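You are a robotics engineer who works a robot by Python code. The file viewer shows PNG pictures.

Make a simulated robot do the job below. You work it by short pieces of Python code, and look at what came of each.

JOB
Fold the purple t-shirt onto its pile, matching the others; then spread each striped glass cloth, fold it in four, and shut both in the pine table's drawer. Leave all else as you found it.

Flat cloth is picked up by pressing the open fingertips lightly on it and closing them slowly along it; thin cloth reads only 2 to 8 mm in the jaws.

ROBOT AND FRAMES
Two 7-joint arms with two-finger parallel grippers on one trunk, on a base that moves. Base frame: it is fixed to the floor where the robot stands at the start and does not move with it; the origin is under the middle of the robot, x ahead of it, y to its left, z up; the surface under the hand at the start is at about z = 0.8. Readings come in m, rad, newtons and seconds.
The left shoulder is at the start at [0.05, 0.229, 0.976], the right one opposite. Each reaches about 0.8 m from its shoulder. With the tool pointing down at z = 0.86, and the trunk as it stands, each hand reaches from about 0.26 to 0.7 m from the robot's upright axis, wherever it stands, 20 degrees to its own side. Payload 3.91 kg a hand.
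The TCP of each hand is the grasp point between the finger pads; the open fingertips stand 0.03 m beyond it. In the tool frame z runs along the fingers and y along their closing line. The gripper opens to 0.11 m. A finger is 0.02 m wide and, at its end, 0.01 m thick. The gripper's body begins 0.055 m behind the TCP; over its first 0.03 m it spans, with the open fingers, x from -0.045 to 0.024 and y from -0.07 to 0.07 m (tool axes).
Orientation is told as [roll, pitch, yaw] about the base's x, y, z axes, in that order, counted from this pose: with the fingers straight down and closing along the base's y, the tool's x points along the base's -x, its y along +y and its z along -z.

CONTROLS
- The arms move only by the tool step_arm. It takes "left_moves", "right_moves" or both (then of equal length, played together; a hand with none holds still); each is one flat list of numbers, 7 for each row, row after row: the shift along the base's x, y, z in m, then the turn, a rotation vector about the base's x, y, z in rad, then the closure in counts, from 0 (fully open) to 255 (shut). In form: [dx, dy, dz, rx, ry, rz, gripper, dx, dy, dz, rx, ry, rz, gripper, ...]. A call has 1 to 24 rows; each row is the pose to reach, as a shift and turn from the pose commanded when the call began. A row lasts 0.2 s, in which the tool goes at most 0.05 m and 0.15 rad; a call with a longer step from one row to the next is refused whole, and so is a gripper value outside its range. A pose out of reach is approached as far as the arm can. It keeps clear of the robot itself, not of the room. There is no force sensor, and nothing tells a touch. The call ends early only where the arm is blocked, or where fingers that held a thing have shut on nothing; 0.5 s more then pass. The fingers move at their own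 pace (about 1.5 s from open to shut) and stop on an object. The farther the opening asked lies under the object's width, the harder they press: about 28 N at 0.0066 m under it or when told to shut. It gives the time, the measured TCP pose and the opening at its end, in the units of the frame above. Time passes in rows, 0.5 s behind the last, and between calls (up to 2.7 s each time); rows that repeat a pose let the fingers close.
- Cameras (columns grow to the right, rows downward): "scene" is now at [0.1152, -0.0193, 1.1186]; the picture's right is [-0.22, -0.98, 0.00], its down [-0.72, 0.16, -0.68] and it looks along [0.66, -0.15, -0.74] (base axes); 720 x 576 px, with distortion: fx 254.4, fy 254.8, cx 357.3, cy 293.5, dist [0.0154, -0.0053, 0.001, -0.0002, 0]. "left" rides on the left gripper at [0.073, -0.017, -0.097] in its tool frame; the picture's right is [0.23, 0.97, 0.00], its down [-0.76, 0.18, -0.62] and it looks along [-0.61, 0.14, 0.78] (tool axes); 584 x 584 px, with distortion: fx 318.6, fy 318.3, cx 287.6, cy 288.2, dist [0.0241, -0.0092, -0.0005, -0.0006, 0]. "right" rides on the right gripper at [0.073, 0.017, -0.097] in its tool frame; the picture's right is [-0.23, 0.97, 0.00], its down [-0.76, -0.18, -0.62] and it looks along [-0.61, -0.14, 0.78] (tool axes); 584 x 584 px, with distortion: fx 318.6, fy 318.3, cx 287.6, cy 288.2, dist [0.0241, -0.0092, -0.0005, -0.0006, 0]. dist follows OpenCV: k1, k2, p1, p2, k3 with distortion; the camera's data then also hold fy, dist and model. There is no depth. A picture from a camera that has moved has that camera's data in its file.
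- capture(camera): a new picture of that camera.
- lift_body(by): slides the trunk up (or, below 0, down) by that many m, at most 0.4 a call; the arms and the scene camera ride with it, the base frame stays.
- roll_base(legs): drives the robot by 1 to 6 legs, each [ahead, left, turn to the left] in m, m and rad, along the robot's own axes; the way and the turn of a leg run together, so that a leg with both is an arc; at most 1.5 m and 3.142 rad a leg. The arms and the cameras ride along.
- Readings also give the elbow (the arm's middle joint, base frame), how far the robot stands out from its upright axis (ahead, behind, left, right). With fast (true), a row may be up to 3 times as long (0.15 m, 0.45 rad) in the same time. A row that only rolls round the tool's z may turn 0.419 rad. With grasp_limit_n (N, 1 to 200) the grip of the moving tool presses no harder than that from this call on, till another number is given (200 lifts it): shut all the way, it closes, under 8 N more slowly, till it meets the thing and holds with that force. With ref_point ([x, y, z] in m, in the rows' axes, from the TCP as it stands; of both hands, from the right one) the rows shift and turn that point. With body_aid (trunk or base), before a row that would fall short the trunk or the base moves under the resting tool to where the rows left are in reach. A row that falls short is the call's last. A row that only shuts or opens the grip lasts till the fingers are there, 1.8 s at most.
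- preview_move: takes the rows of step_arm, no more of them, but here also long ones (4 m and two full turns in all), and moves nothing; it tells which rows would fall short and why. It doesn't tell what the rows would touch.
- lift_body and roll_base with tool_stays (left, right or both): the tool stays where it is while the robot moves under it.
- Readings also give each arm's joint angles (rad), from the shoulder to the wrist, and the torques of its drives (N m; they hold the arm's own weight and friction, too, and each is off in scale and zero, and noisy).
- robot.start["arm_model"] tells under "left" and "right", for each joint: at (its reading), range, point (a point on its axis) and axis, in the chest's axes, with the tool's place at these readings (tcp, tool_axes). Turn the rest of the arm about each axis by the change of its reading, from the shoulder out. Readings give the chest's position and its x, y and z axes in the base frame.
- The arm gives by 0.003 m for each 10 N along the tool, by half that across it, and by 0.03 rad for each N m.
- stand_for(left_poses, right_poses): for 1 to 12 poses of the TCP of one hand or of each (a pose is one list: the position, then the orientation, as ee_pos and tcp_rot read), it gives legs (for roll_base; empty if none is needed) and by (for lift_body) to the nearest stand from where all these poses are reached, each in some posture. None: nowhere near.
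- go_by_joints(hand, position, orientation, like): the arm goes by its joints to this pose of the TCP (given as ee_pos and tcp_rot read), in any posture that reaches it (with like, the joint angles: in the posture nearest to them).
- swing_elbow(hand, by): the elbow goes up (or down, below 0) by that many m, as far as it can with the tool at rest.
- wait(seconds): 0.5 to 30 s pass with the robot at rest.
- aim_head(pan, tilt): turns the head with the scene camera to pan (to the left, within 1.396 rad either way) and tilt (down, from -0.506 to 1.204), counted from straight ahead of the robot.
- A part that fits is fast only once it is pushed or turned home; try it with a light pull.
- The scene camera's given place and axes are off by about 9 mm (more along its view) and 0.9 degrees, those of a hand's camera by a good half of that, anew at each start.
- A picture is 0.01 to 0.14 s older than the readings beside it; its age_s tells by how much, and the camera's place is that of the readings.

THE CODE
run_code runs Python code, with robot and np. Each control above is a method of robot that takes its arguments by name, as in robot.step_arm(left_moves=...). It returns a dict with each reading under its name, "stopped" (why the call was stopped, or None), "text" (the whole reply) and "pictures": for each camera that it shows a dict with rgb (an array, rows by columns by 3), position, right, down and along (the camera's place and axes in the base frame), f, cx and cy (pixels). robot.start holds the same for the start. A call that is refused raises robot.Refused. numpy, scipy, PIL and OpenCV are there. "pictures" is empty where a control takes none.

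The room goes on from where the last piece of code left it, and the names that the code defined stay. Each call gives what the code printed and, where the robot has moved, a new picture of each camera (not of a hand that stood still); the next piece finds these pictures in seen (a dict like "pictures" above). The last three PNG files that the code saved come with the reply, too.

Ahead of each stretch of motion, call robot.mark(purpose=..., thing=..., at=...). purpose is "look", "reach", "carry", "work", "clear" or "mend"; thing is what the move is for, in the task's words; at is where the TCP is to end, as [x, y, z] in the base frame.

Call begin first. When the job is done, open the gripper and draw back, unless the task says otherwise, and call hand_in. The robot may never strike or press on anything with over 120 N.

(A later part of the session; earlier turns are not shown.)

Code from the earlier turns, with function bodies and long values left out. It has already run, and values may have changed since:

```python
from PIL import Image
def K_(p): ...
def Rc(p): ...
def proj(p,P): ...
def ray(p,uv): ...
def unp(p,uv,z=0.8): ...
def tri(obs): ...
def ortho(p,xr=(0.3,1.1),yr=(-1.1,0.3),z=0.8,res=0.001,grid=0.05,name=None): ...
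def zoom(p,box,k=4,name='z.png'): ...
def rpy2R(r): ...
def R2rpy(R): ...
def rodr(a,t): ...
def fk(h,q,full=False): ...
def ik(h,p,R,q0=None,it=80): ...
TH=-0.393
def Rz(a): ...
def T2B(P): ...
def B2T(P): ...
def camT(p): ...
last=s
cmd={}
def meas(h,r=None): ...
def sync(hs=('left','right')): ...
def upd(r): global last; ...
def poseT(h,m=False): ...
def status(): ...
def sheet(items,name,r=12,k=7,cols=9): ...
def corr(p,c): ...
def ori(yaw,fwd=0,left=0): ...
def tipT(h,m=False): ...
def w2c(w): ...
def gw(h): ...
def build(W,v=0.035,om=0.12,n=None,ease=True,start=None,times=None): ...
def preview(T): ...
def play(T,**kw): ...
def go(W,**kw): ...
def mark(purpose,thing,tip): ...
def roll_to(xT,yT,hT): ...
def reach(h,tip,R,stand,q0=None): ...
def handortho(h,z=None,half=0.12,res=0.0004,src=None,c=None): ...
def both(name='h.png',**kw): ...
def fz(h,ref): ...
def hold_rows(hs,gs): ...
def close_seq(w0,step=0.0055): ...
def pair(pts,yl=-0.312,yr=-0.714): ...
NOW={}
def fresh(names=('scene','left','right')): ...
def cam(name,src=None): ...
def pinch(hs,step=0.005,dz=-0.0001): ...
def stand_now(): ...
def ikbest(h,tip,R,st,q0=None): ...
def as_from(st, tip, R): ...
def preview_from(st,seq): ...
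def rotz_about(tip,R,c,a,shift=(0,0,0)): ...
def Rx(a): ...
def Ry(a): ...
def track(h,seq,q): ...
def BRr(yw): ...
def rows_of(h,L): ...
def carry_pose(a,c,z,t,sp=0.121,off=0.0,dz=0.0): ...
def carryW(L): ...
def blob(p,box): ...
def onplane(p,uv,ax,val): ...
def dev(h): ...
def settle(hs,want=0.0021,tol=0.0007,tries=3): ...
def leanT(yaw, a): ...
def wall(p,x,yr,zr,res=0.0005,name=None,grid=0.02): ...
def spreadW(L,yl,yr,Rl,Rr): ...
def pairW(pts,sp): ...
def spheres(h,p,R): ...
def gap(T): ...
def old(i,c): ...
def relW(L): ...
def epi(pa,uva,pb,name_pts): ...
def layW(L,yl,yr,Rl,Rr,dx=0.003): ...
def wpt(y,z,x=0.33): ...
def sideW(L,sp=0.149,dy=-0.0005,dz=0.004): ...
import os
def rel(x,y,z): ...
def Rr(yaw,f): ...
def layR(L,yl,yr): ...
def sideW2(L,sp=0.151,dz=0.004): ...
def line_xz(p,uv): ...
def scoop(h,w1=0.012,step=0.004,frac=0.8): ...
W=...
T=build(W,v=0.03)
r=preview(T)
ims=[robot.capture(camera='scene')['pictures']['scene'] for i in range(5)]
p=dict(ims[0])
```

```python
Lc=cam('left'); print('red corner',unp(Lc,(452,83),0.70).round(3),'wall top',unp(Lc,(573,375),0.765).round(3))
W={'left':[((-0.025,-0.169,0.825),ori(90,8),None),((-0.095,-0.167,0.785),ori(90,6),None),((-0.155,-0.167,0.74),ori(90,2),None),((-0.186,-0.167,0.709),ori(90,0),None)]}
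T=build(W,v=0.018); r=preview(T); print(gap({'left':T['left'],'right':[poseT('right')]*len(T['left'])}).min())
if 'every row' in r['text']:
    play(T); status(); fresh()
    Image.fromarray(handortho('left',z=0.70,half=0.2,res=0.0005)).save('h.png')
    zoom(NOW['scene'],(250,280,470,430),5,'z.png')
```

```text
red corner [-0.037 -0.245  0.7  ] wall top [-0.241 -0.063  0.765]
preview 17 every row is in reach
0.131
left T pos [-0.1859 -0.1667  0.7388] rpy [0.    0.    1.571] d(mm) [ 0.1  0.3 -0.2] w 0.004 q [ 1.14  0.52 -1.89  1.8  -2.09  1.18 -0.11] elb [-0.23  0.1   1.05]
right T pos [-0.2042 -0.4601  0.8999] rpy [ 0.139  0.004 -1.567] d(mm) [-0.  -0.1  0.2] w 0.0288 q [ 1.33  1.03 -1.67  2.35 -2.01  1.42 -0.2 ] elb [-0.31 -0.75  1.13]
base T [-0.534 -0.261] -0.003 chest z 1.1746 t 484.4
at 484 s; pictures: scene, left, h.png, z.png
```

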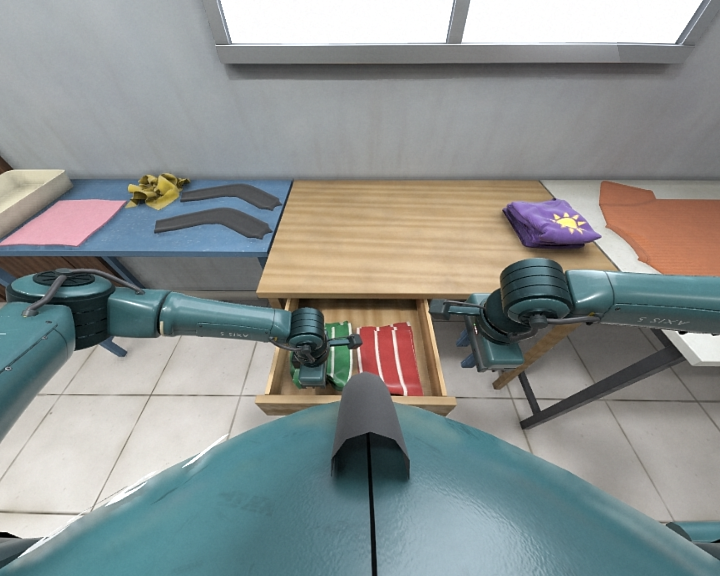

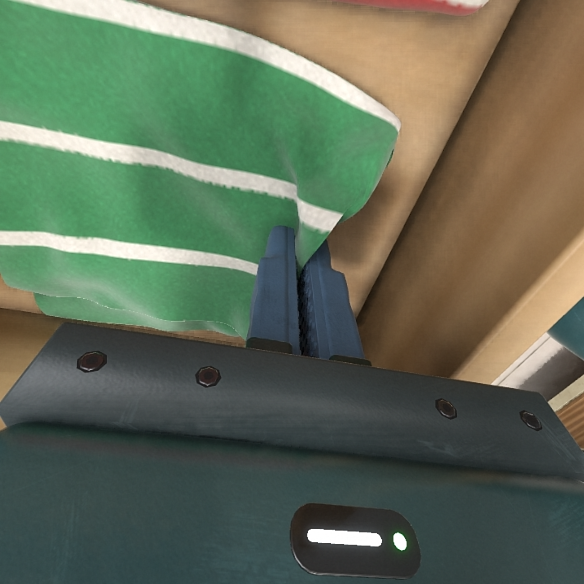

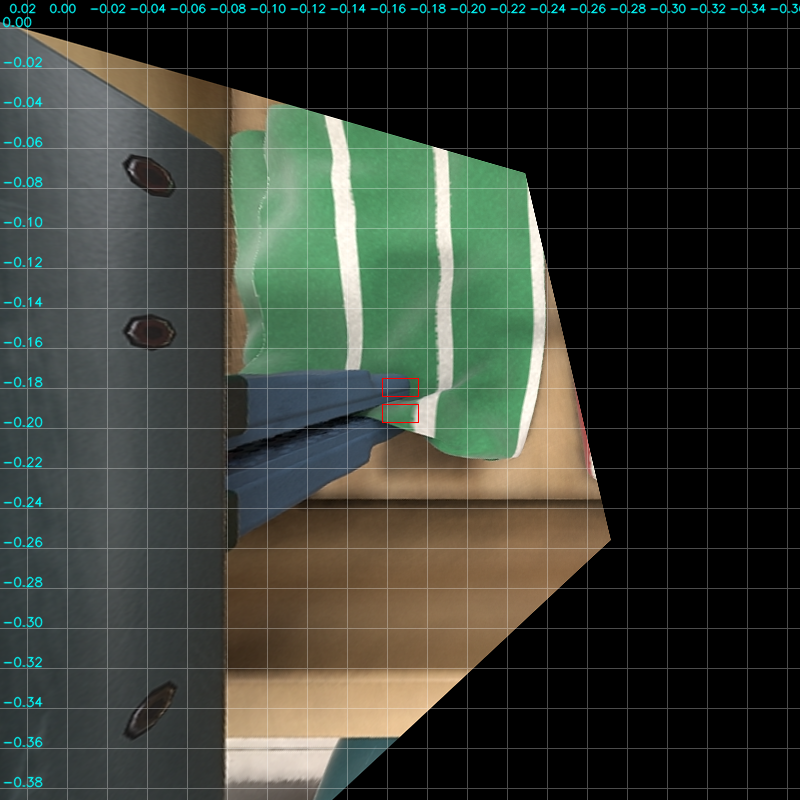

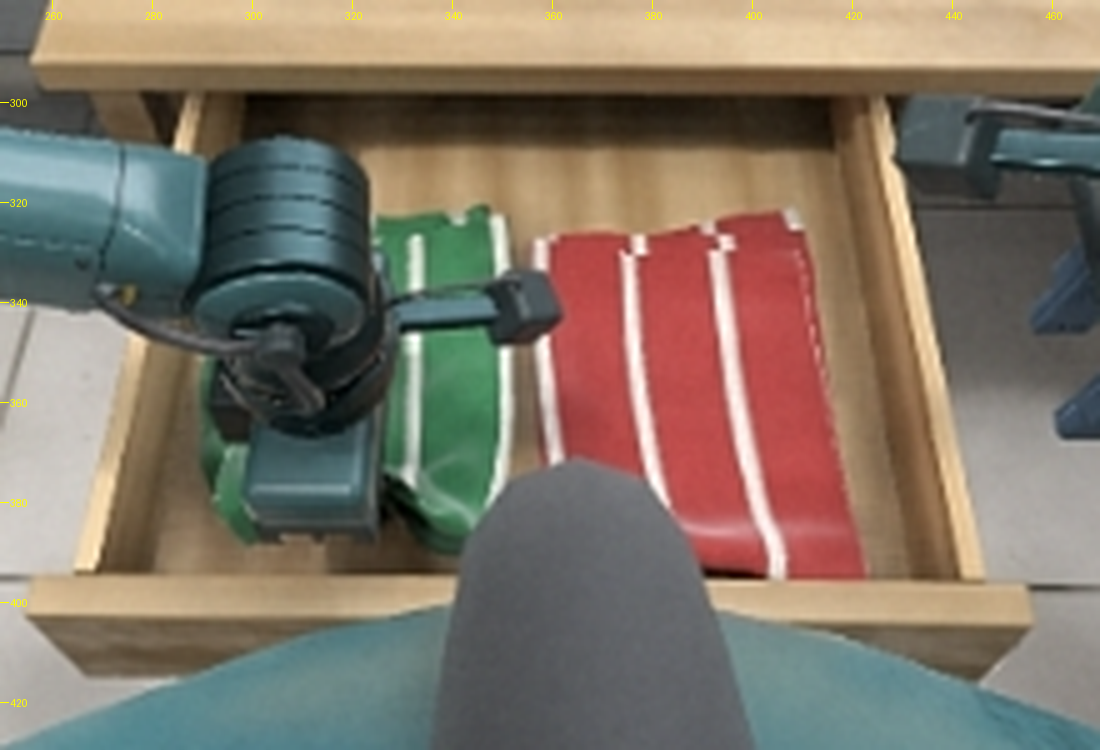

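```python
go({'left':[((-0.188,-0.167,0.700),None,None),((-0.197,-0.167,0.701),None,0.027)]},v=0.012,times=[1.5,3])
mark('clear','green striped glass cloth',(-0.17,-0.03,0.90))
W={'left':[((-0.195,-0.167,0.75),None,0.027),((-0.19,-0.15,0.83),None,0.04),((-0.17,-0.03,0.90),ori(90,0),0.07)]}
T=build(W,v=0.03); r=preview(T)
if 'every row' in r['text']:
    play(T); status(); fresh()
    ims=[robot.capture(camera='scene')['pictures']['scene'] for i in range(5)]
    p=dict(ims[0]); p['rgb']=np.mean([i['rgb'] for i in ims],axis=0).astype(np.uint8)
    zoom(p,(250,280,470,430),5,'z.png')
    ortho(cam('scene',{'scene':p}),xr=(-0.27,0.03),yr=(-0.47,-0.03),z=0.70,res=.0004,name='o.png')
```

```text
preview 11 every row is in reach
left T pos [-0.1699 -0.0295  0.9303] rpy [-0.004  0.002  1.571] d(mm) [0.1 0.5 0.3] w 0.0704 q [ 1.52  1.07 -1.71  2.17 -1.7   1.43 -0.46] elb [-0.32  0.23  1.16]
right T pos [-0.2042 -0.4602  0.8999] rpy [ 0.139  0.004 -1.567] d(mm) [-0.1 -0.2  0.2] w 0.0288 q [ 1.33  1.03 -1.67  2.35 -2.01  1.42 -0.2 ] elb [-0.31 -0.75  1.13]
base T [-0.534 -0.261] -0.003 chest z 1.1742 t 488.7
at 489 s; pictures: scene, left, z.png, o.png
```

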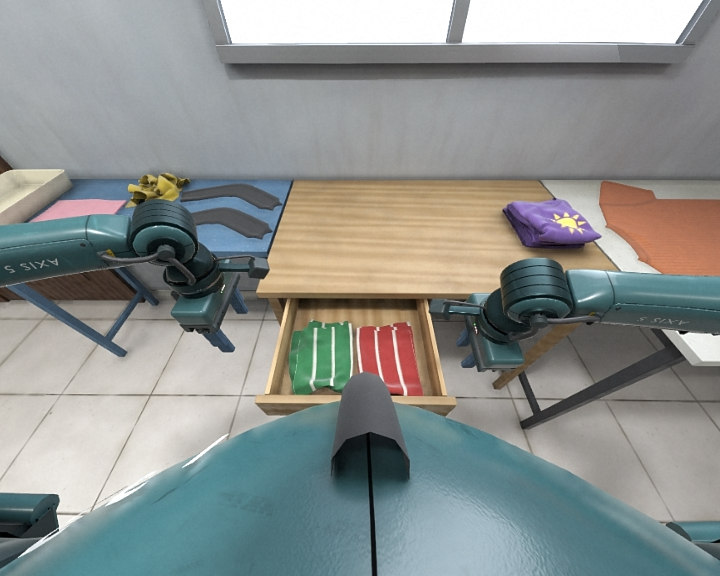

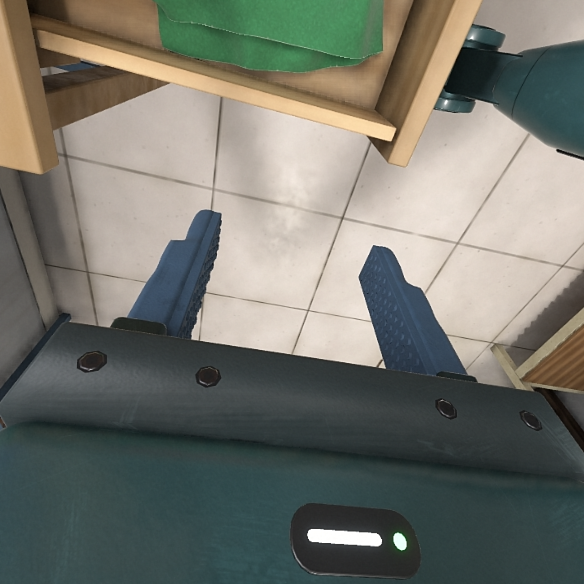

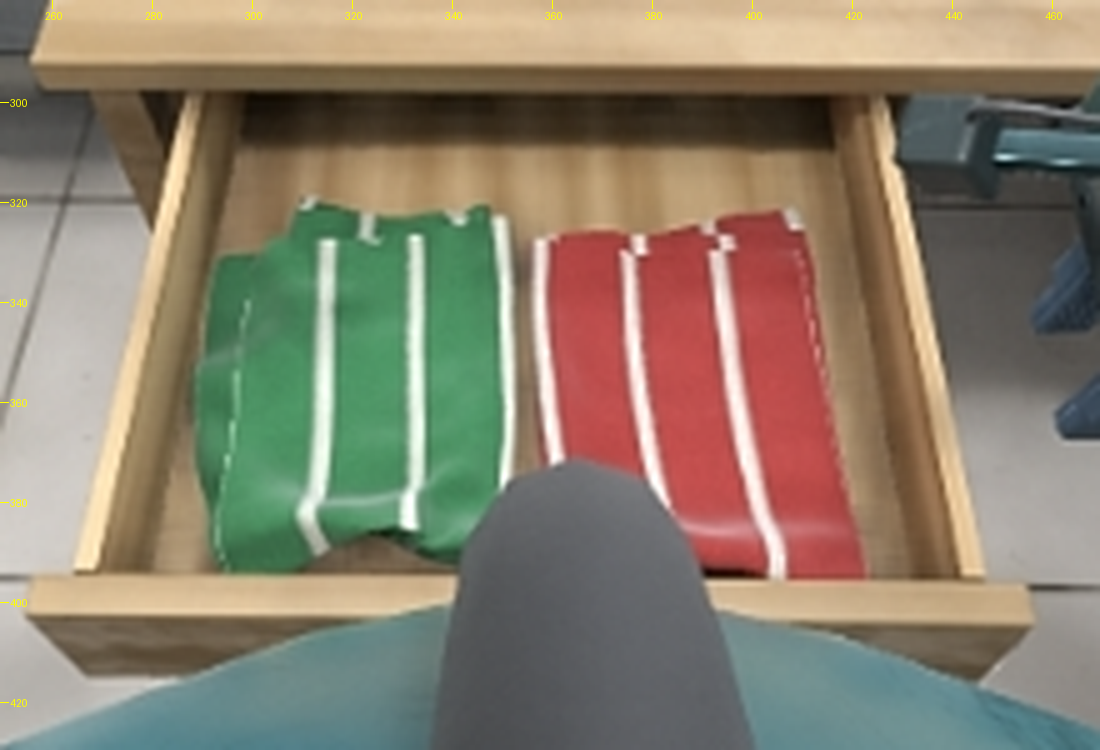

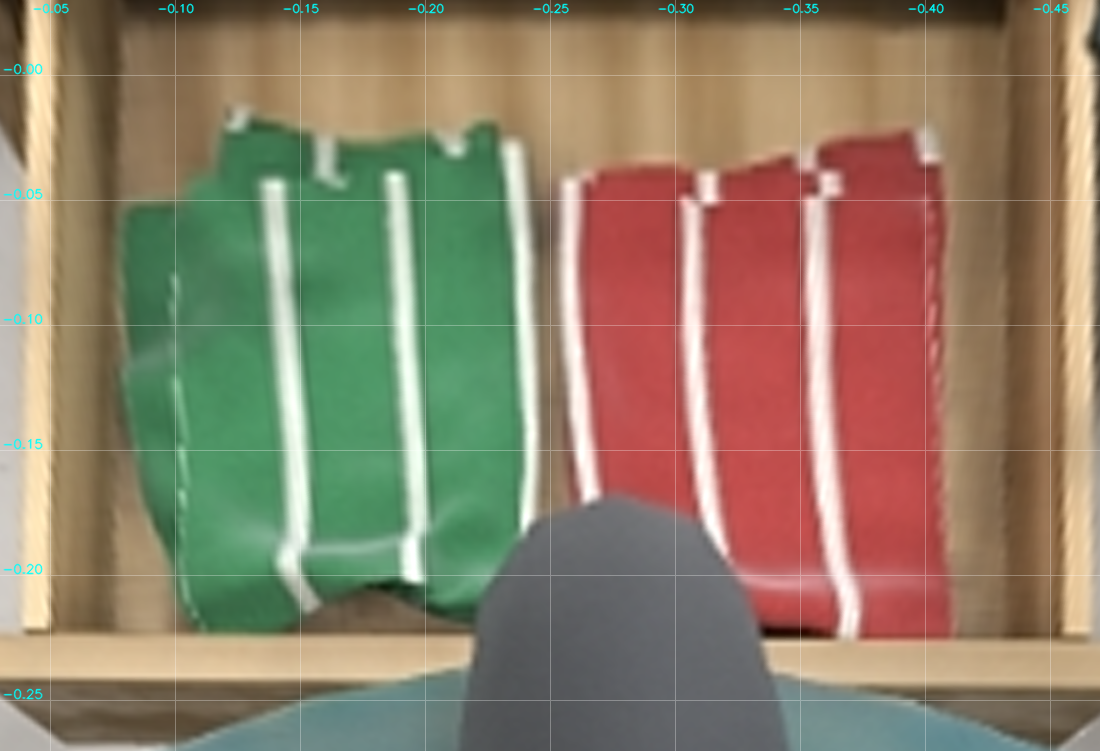

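```python
fs2=sorted(os.listdir('pics'),key=lambda s:(int(s.split('_')[0]),s))
def find(h,pos,lo=400):
    best=None
    for f in fs2:
        if f.endswith('_%s.png'%h) and int(f.split('_')[0])>=lo:
            p=old(int(f.split('_')[0]),h); d=np.linalg.norm(p['position']-pos)
            if best is None or d<best[0]: best=(d,f,p)
    print(best[:2],best[2]['position'].round(3)); return best[2]
a=find('left',np.array([0.31,-0.29,1.02])); b=find('left',np.array([0.28,-0.28,0.92])); c=find('right',np.array([0.24,-0.14,0.96]))
zoom(a,(60,100,300,340),5,'z.png'); zoom(b,(100,90,340,270),5,'z2.png')
Image.fromarray(np.hstack([ortho(a,xr=(0.0,0.27),yr=(-0.28,-0.05),z=0.808,res=0.0004,grid=0.02),ortho(cam('left'),xr=(-0.26,0.01),yr=(-0.28,-0.05),z=0.697,res=0.0004,grid=0.02)])).save('o.png')
```

```text
(np.float64(0.010400578795342091), '433_left.png') [ 0.311 -0.282  1.026]
(np.float64(0.014003583016639773), '427_left.png') [ 0.286 -0.281  0.932]
(np.float64(0.010470320685755938), '442_right.png') [ 0.25  -0.137  0.962]
at 489 s; pictures: z.png, z2.png, o.png
```

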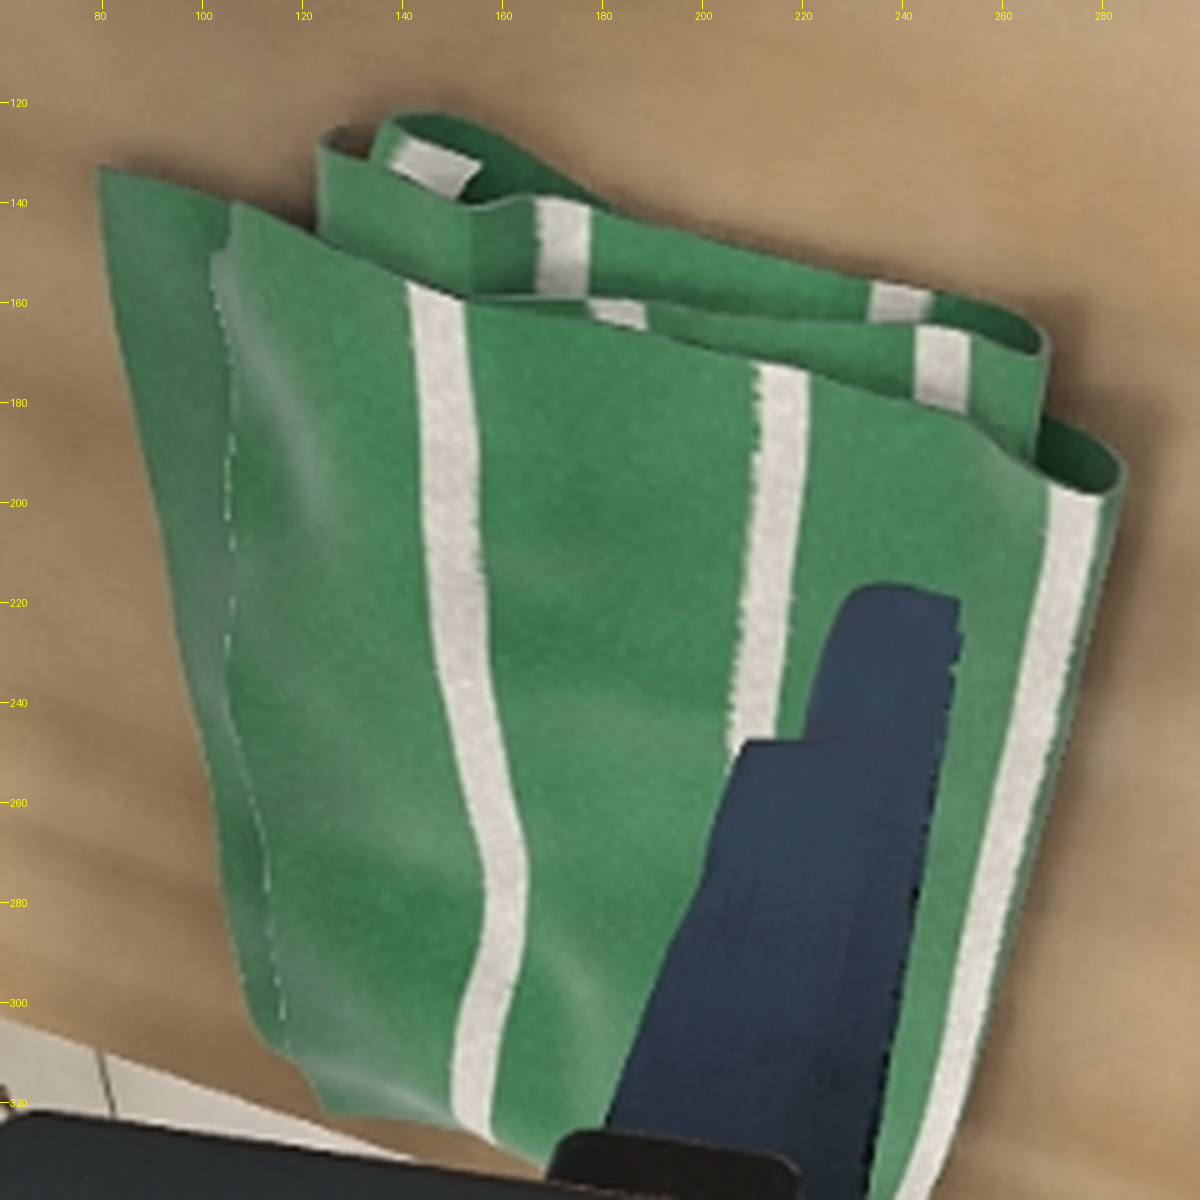

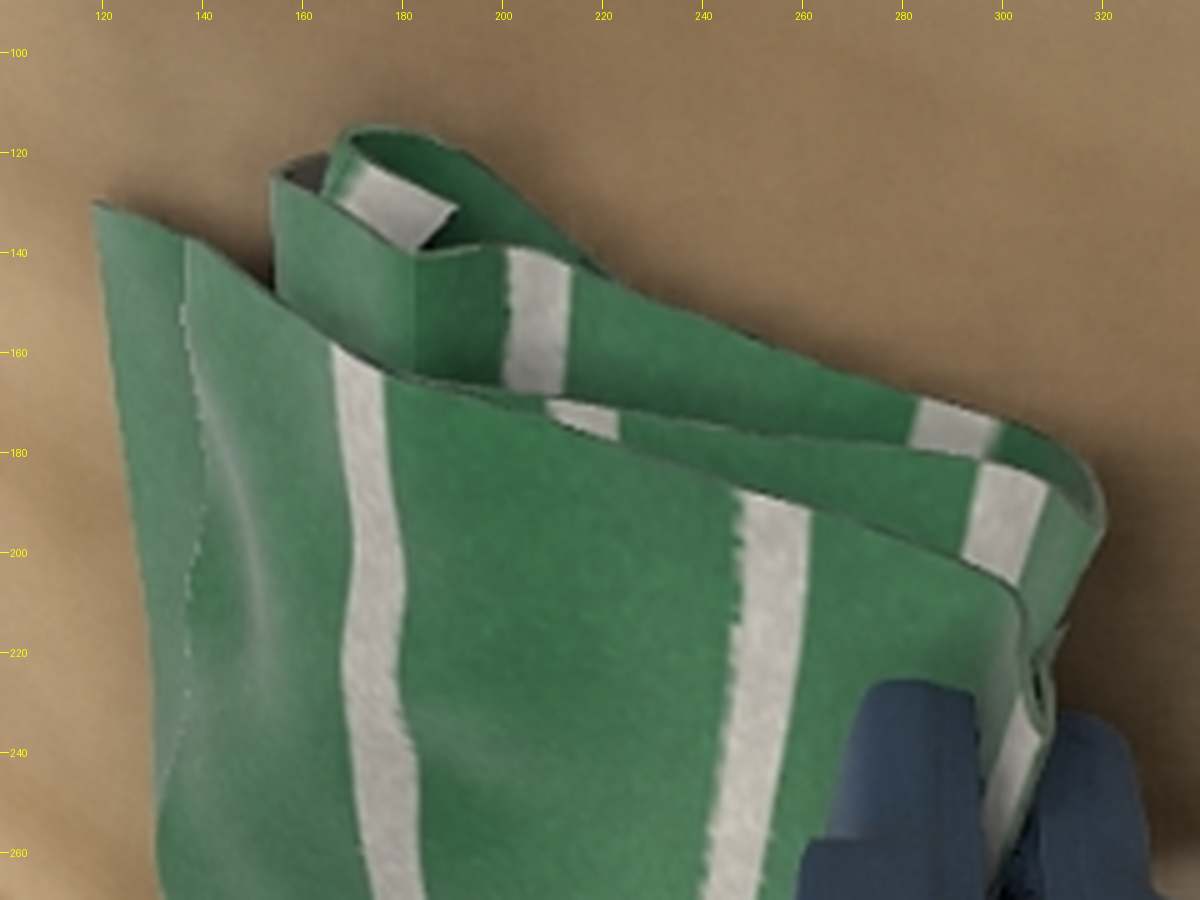

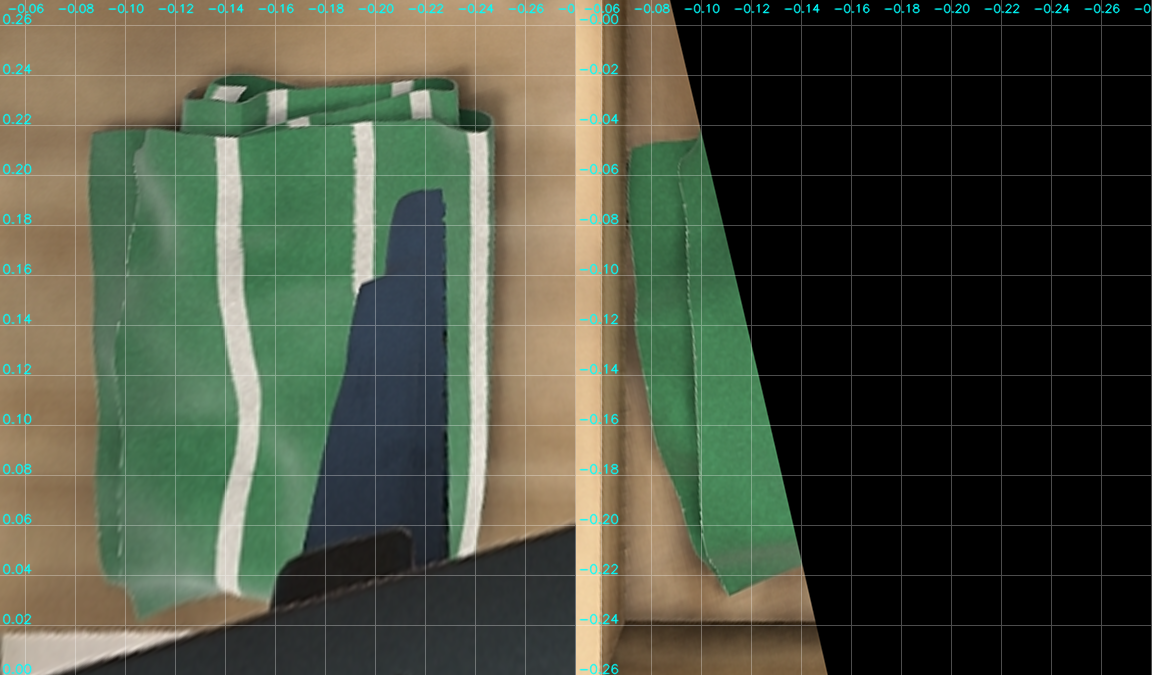

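```python
W={'left':[((-0.165,-0.10,0.885),None,0.05),((-0.16,-0.185,0.835),ori(90,0),0.03)],
   'right':[((-0.19,-0.53,0.89),ori(-90,4),0.07),((-0.18,-0.57,0.90),ori(-90,0),0.10)]}
T=build(W,v=0.035); r=preview(T); print(gap(T).min())
if 'every row' in r['text']:
    mark('reach',"pine table's drawer",(-0.285,-0.25,0.72))
    play(T); status(); fresh()
    Image.fromarray(np.hstack([ortho(cam('left'),xr=(-0.26,0.01),yr=(-0.28,-0.05),z=0.70,res=0.0004,grid=0.02)])).save('o.png')
    zoom(NOW['left'],(0,0,480,380),3,'z.png')
```

```text
preview 8 every row is in reach
0.173
left T pos [-0.16   -0.1852  0.8648] rpy [ 0.002 -0.005  1.571] d(mm) [ 0.  -0.2 -0.2] w 0.0292 q [ 1.38  0.52 -1.76  1.93 -1.83  1.38 -0.11] elb [-0.21  0.1   1.12]
right T pos [-0.1797 -0.5696  0.9304] rpy [ 0.004  0.    -1.57 ] d(mm) [0.3 0.4 0.4] w 0.1 q [ 1.45  1.31 -1.63  2.17 -1.7   1.44 -0.7 ] elb [-0.39 -0.79  1.16]
base T [-0.534 -0.261] -0.003 chest z 1.1747 t 490.9
at 491 s; pictures: scene, right, left, o.png, z.png
```

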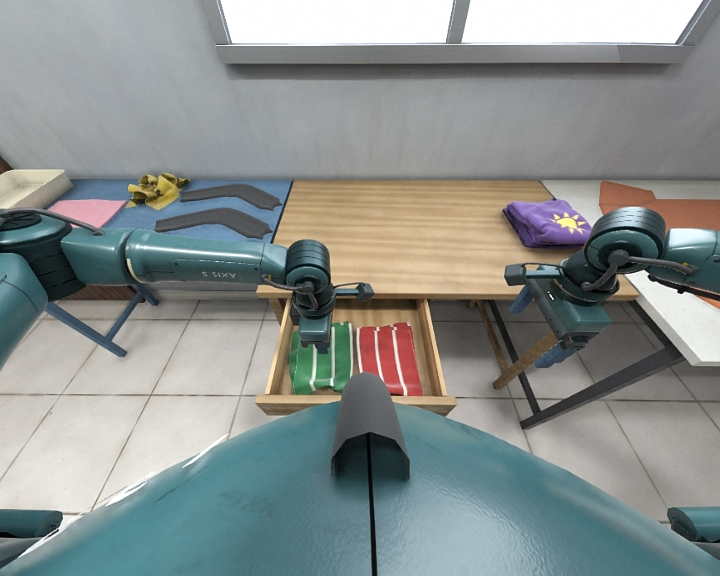

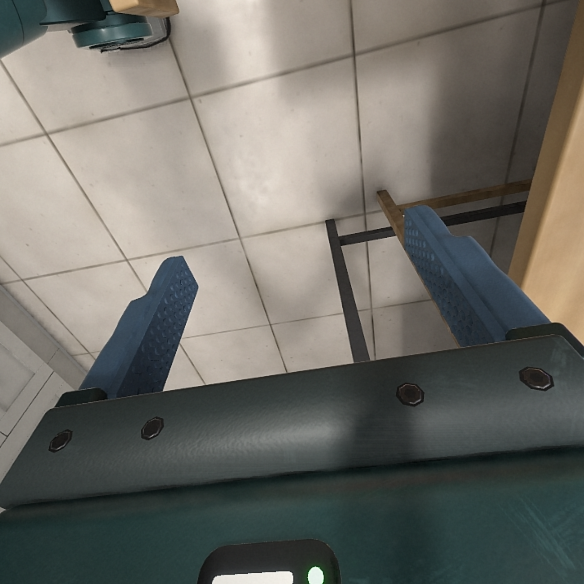

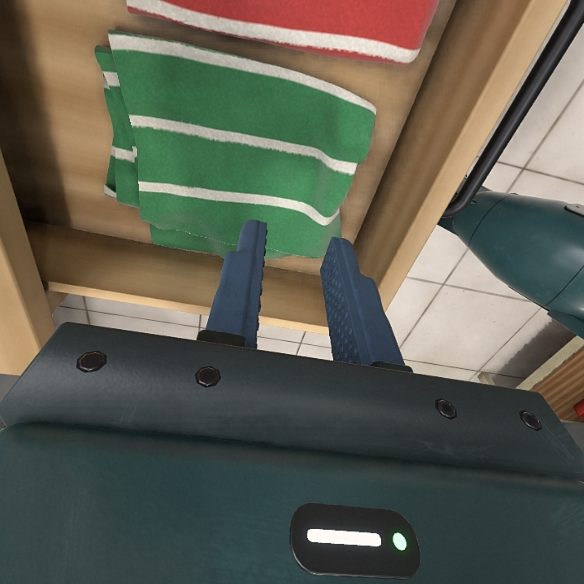

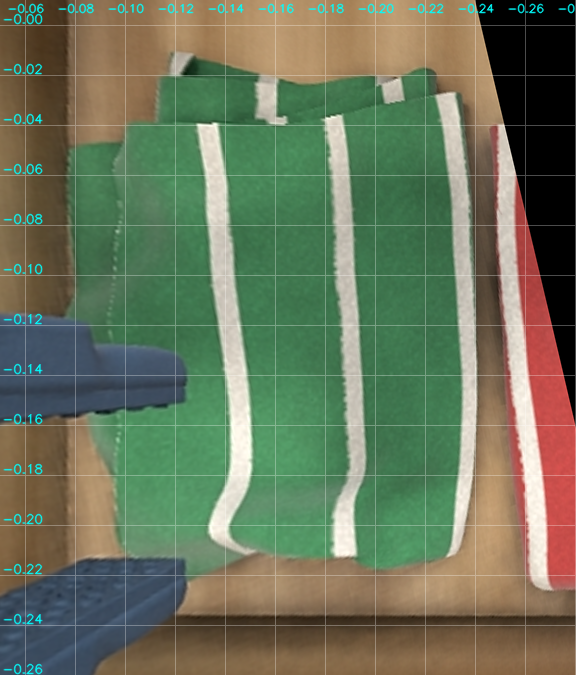

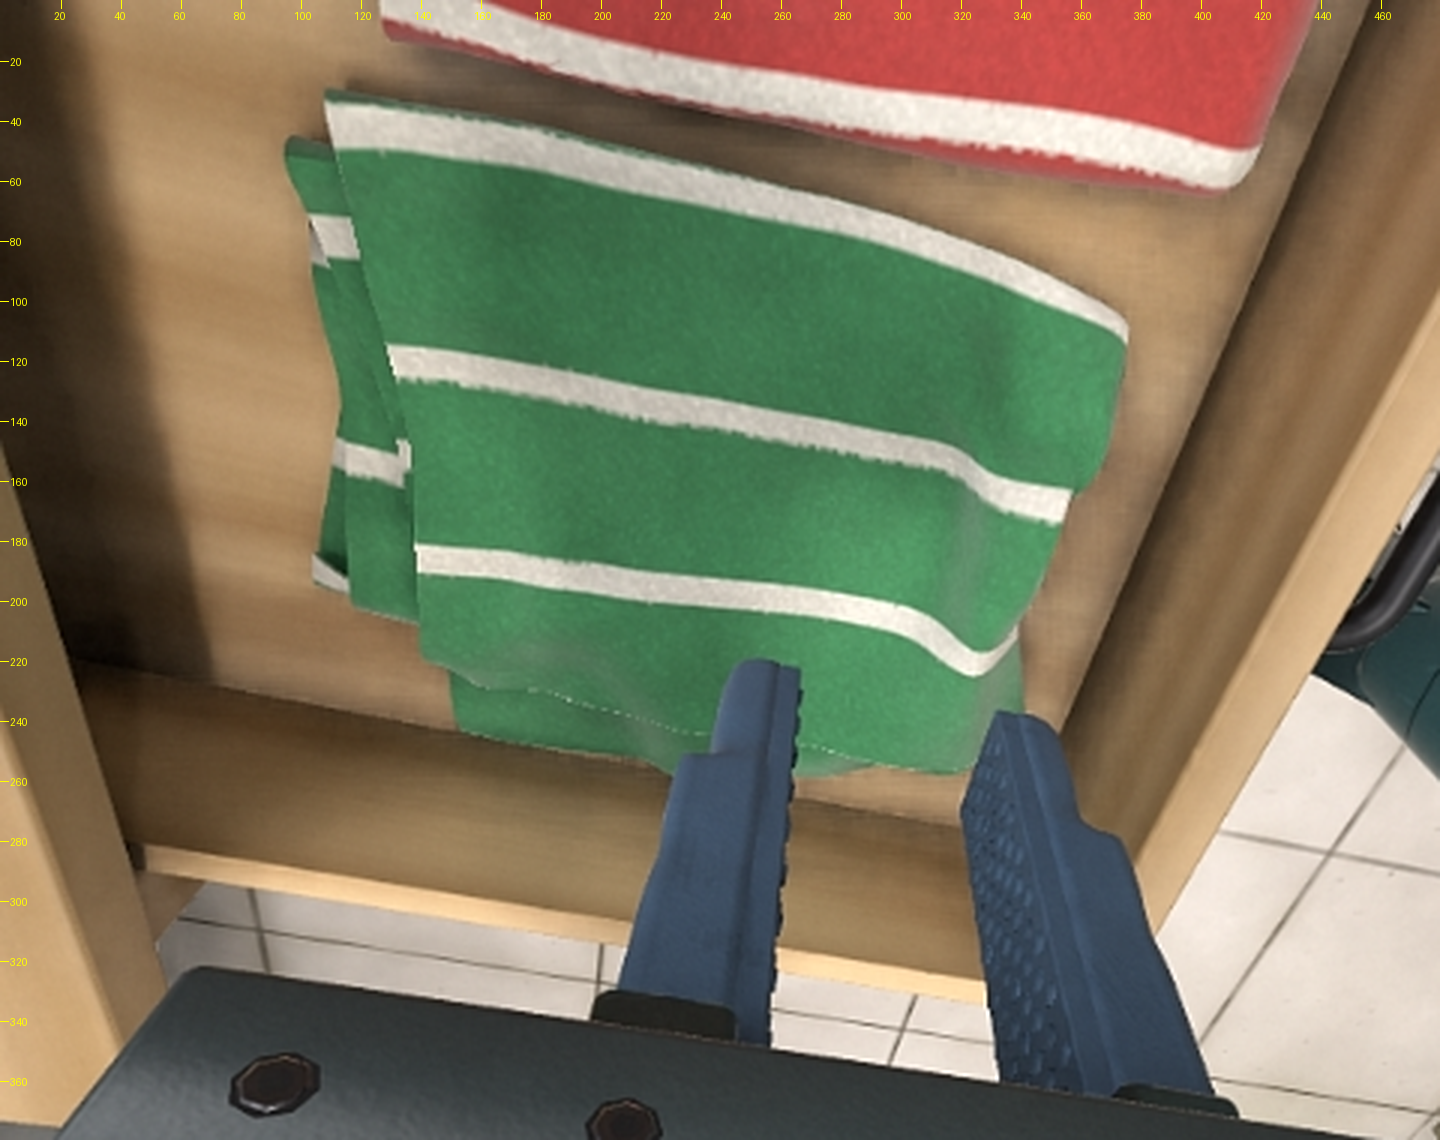

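```python
S=cam('scene'); Lc=cam('left')
for a,b in (((311,382),(325,221)),((331.5,385),(355,168)),((349,323),(110,42)),((315,327.5),(138,186)),((358,327.5),(128,2))):
    print(tri([(S,a),(Lc,b)]))
st=(-0.622,-0.26,0,1.174)
preview_from(st,{'left':[((x,-0.25,z),ori(90,t)) for x,z,t in ((-0.30,0.80,24),(-0.31,0.745,35),(-0.288,0.715,35),(-0.2,0.715,36),(-0.1,0.715,38),(-0.01,0.715,38),(-0.06,0.77,38))],'right':[((-0.27,-0.57,0.9),ori(-90))]*7})
# handle as the left camera sees it
for uv in ((560,55),(520,110),(480,172)):
    print(unp(Lc,uv,0.728).round(4),unp(Lc,uv,0.731).round(4))
```

```text
(array([-0.19919891, -0.1467274 ,  0.7160127 ]), [0.0018321823876645976, 0.0018321823876645954])
(array([-0.2073635 , -0.19546146,  0.71845396]), [0.0019982913398017893, 0.0019982913398017936])
(array([-0.03493058, -0.23184886,  0.71482335]), [0.0024017642958122664, 0.002401764295812243])
(array([-0.04444734, -0.13860377,  0.70872741]), [0.0025413651472447865, 0.0025413651472448004])
(array([-0.04284426, -0.25490093,  0.70372534]), [0.004146559142674402, 0.004146559142674443])
preview 7 every row is in reach
[-0.2996 -0.2856  0.728 ] [-0.2975 -0.2853  0.731 ]
[-0.2959 -0.2551  0.728 ] [-0.2939 -0.2552  0.731 ]
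[-0.2947 -0.2137  0.728 ] [-0.2927 -0.2143  0.731 ]
at 491 s; pictures: scene
```

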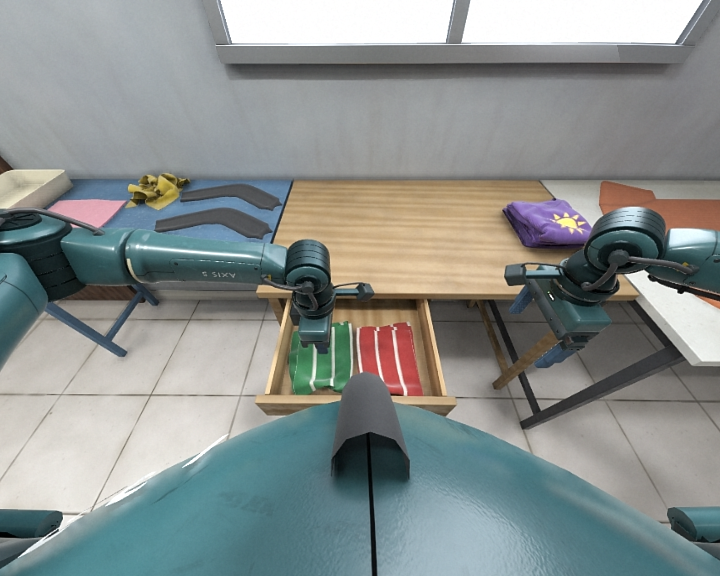

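```python
upd(robot.roll_base(legs=[roll_to(-0.625,-0.26,0.0)])); sync(); status()
HB2=np.array([-0.296,-0.25,0.727]); ax=ori(90,35)[:,2]
W={'left':[((-0.298,-0.23,0.80),ori(90,20),0.03),(HB2-0.028*ax,ori(90,35),0.03)]}
T=build(W,v=0.03,om=0.12); r=preview(T)
if 'every row' in r['text']:
    play(T); status(); fresh(); zoom(NOW['left'],(100,0,450,390),3,'z.png')
```

```text
left T pos [-0.2501 -0.1824  0.8651] rpy [ 0.002 -0.005  1.573] d(mm) [0. 0. 0.] w 0.0292 q [ 1.39  0.52 -1.76  1.93 -1.83  1.38 -0.11] elb [-0.3   0.11  1.12]
right T pos [-0.269  -0.5669  0.9301] rpy [ 0.     0.    -1.568] d(mm) [0. 0. 0.] w 0.1 q [ 1.44  1.3  -1.63  2.17 -1.7   1.44 -0.7 ] elb [-0.47 -0.78  1.16]
base T [-0.624 -0.259] 0.005 chest z 1.1748 t 492.7
preview 7 every row is in reach
left T pos [-0.3295 -0.25    0.7746] rpy [-0.611 -0.002  1.573] d(mm) [-0.2 -0.   0.1] w 0.0292 q [ 1.12  0.15 -2.14  2.03 -2.79  1.62  0.62] elb [-0.3  -0.    1.03]
right T pos [-0.269  -0.5668  0.93  ] rpy [ 0.     0.    -1.568] d(mm) [-0.   0.1 -0.1] w 0.1 q [ 1.44  1.3  -1.63  2.17 -1.7   1.44 -0.7 ] elb [-0.47 -0.78  1.16]
base T [-0.624 -0.259] 0.005 chest z 1.1748 t 494.4
at 494 s; pictures: scene, right, left, z.png
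```

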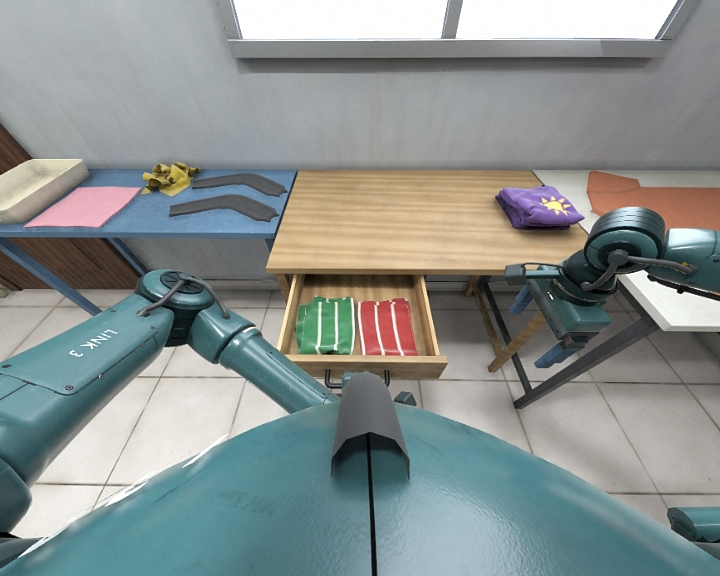

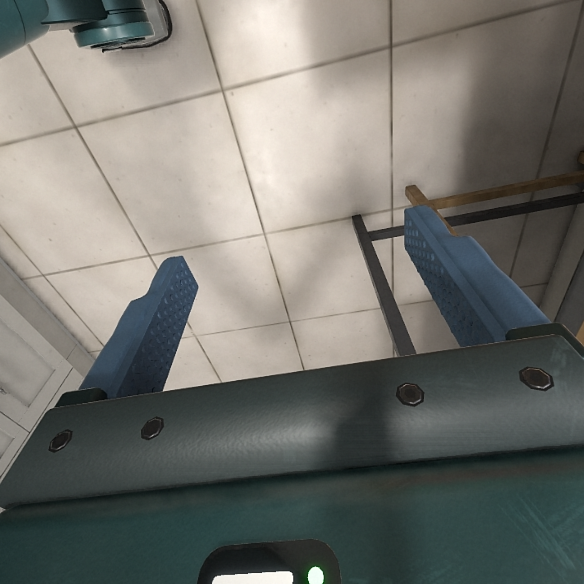

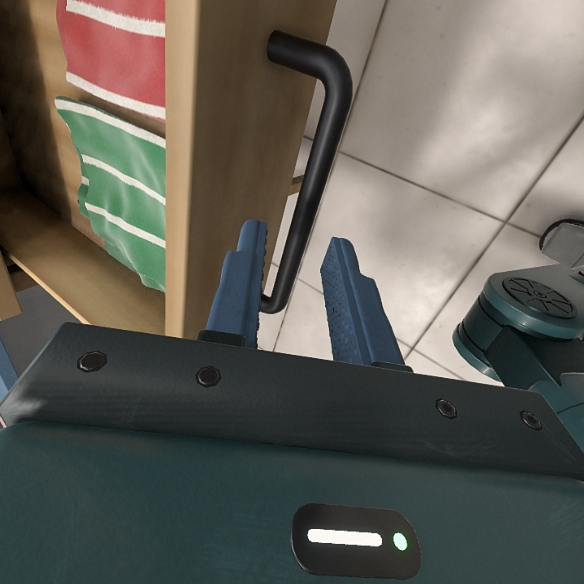

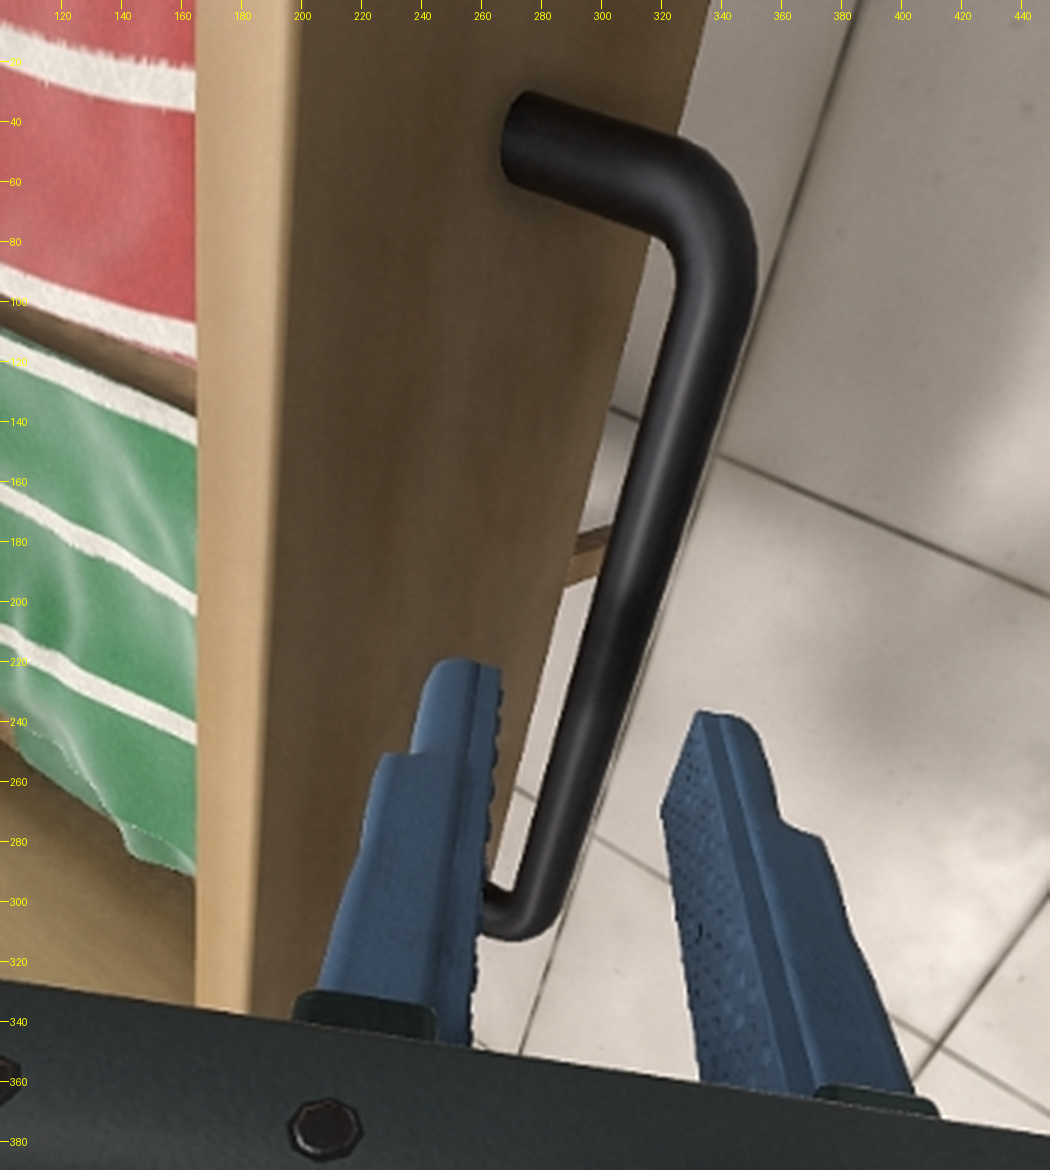

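```python
Ln=cam('left')
obs=[(Ln,(335,110)),(Ln,(312,190)),(Ln,(285,280)),(Lc,(560,55)),(Lc,(520,110)),(Lc,(480,172))]
A_=np.array([line_xz(*o)[0] for o in obs]); b_=np.array([line_xz(*o)[1] for o in obs]); s=np.linalg.lstsq(A_,b_,rcond=None)[0]; print(s,(A_@s-b_).round(4))
if abs(s[0]+0.296)<0.008 and abs(s[1]-0.727)<0.008:
    tg2=np.array([s[0],-0.25,s[1]])+0.016*ax
    go({'left':[(tg2,None,0.03)]},v=0.018)
    p,R=poseT('left'); play({'left':[(p,R,255.)]}); status()
    if last['left_grip_width']>0.006:
        g0=tipT('left',True)
        mark('work',"pine table's drawer",g0+[0.268,0,0])
        T=build({'left':[(g0+[0.012,0,0],None,None),(g0+[0.262,0,0],ori(90,38),None)]},v=0.02,times=[2,0]); r=preview(T)
        if 'every row' in r['text']: play(T)
        status(); print('moved',tipT('left',True)-g0)
    fresh(); zoom(NOW['scene'],(240,230,480,350),5,'z.png')
```

```text
[-0.29954019  0.72382204] [-0.0001 -0.0002  0.0003 -0.0024  0.0007  0.0017]
left T pos [-0.3073 -0.2497  0.7355] rpy [-0.609 -0.002  1.573] d(mm) [0.3 0.3 0.2] w 0.012 q [ 1.08  0.15 -2.17  1.88 -2.83  1.49  0.6 ] elb [-0.31 -0.    1.02]
right T pos [-0.269  -0.5669  0.93  ] rpy [ 0.     0.    -1.568] d(mm) [ 0.   0.  -0.1] w 0.1 q [ 1.44  1.3  -1.63  2.17 -1.7   1.44 -0.7 ] elb [-0.47 -0.78  1.16]
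base T [-0.624 -0.259] 0.005 chest z 1.1748 t 496.4
preview 16 every row is in reach
left T pos [-0.0532 -0.2499  0.7344] rpy [-0.644 -0.002  1.573] d(mm) [-6.6 -0.3 -0.1] w 0.0116 q [ 1.2   0.04 -2.03  1.05 -2.5   0.86  0.07] elb [-0.29 -0.03  1.05]
right T pos [-0.27   -0.5665  0.9305] rpy [ 0.002  0.    -1.568] d(mm) [-1.   0.4  0.4] w 0.1 q [ 1.44  1.3  -1.63  2.17 -1.7   1.44 -0.7 ] elb [-0.47 -0.78  1.16]
base T [-0.624 -0.259] 0.005 chest z 1.1755 t 500.0
moved [ 2.54904398e-01 -2.23628613e-04 -4.84403942e-04]
at 500 s; pictures: scene, left, z.png
```

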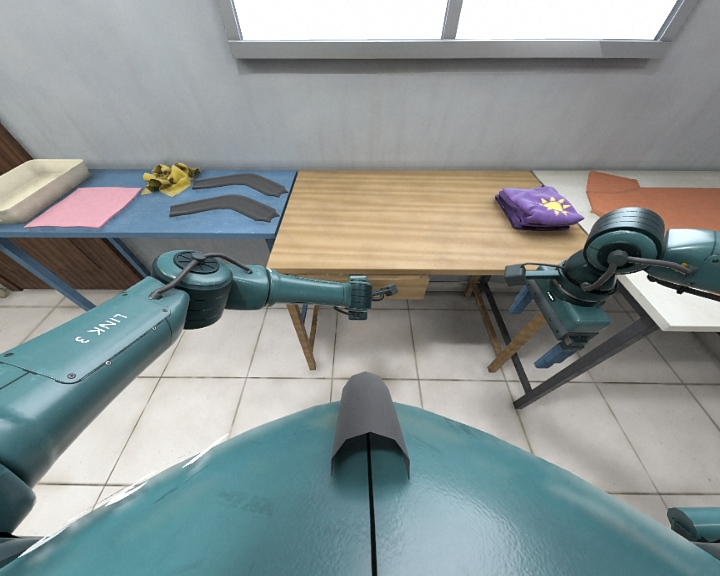

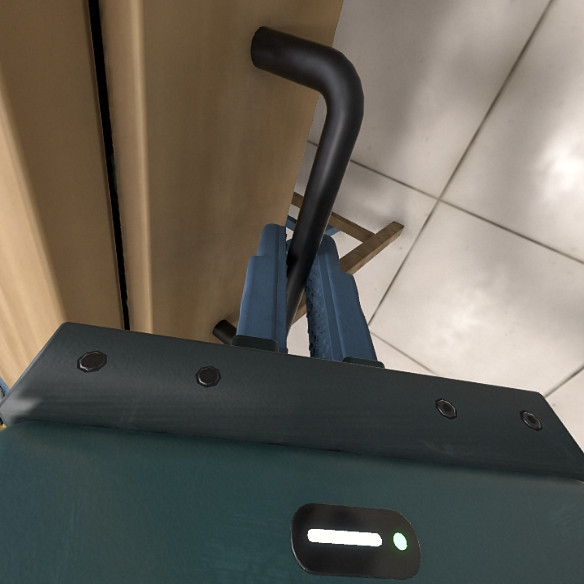

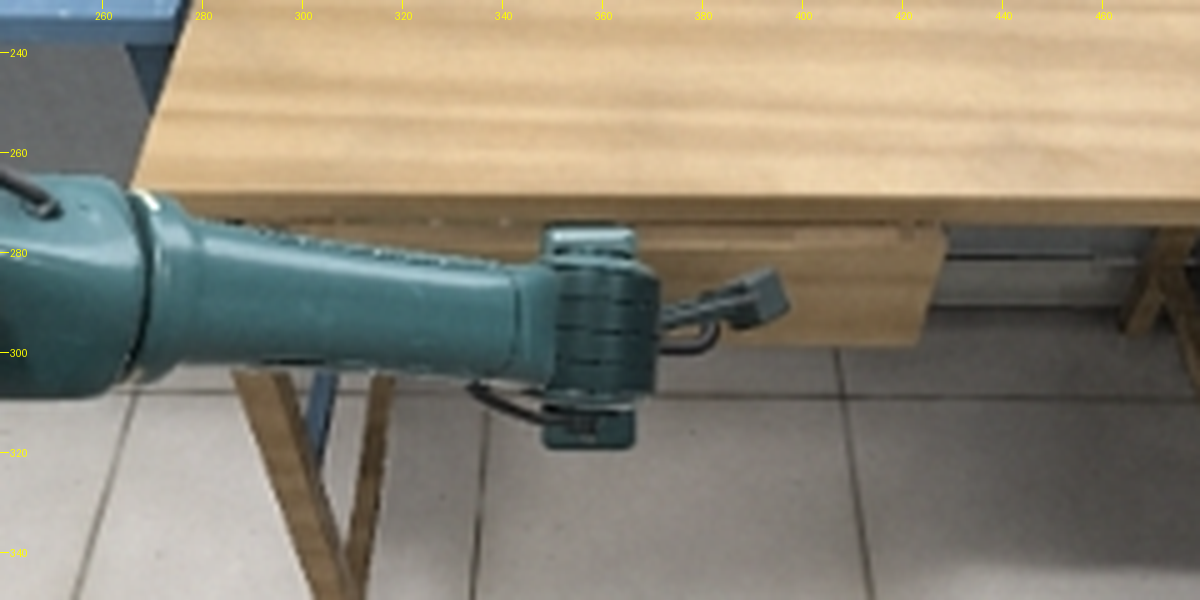

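```python
d=0.262
for step in (0.015,0.004,0.004,0.004):
    d+=step
    T=build({'left':[(g0+[d,0,0],None,None)]},n=3 if step>0.01 else 1)
    r=upd(robot.step_arm(left_moves=rows_of('left',T['left'])))
    L=T['left']; cmd['left']=(T2B(L[-1][0]),Rz(TH)@L[-1][1])
    lag=(poseT('left',True)[0]-poseT('left')[0])*1000
    print(round(d,3),lag.round(1),'moved',(tipT('left',True)-g0).round(4),last['left_grip_width'])
    if r.get('stopped') or lag[0]<-9.5: break
status(); fresh(); zoom(NOW['scene'],(240,230,480,350),5,'z.png')
```

```text
0.277 [-7.8 -0.2 -0.3] moved [ 2.688e-01 -1.000e-04 -6.000e-04] 0.012
0.281 [-11.7  -0.3  -0.2] moved [ 2.689e-01 -2.000e-04 -6.000e-04] 0.012
left T pos [-0.0393 -0.2499  0.7343] rpy [-0.644 -0.002  1.573] d(mm) [-11.7  -0.3  -0.2] w 0.012 q [ 1.19  0.02 -2.02  0.96 -2.46  0.82  0.  ] elb [-0.29 -0.04  1.05]
right T pos [-0.271  -0.5666  0.9311] rpy [ 0.003  0.    -1.569] d(mm) [-2.   0.4  1. ] w 0.1 q [ 1.44  1.3  -1.63  2.17 -1.7   1.44 -0.7 ] elb [-0.47 -0.78  1.16]
base T [-0.624 -0.259] 0.007 chest z 1.1756 t 501.4
at 501 s; pictures: scene, left, z.png
```

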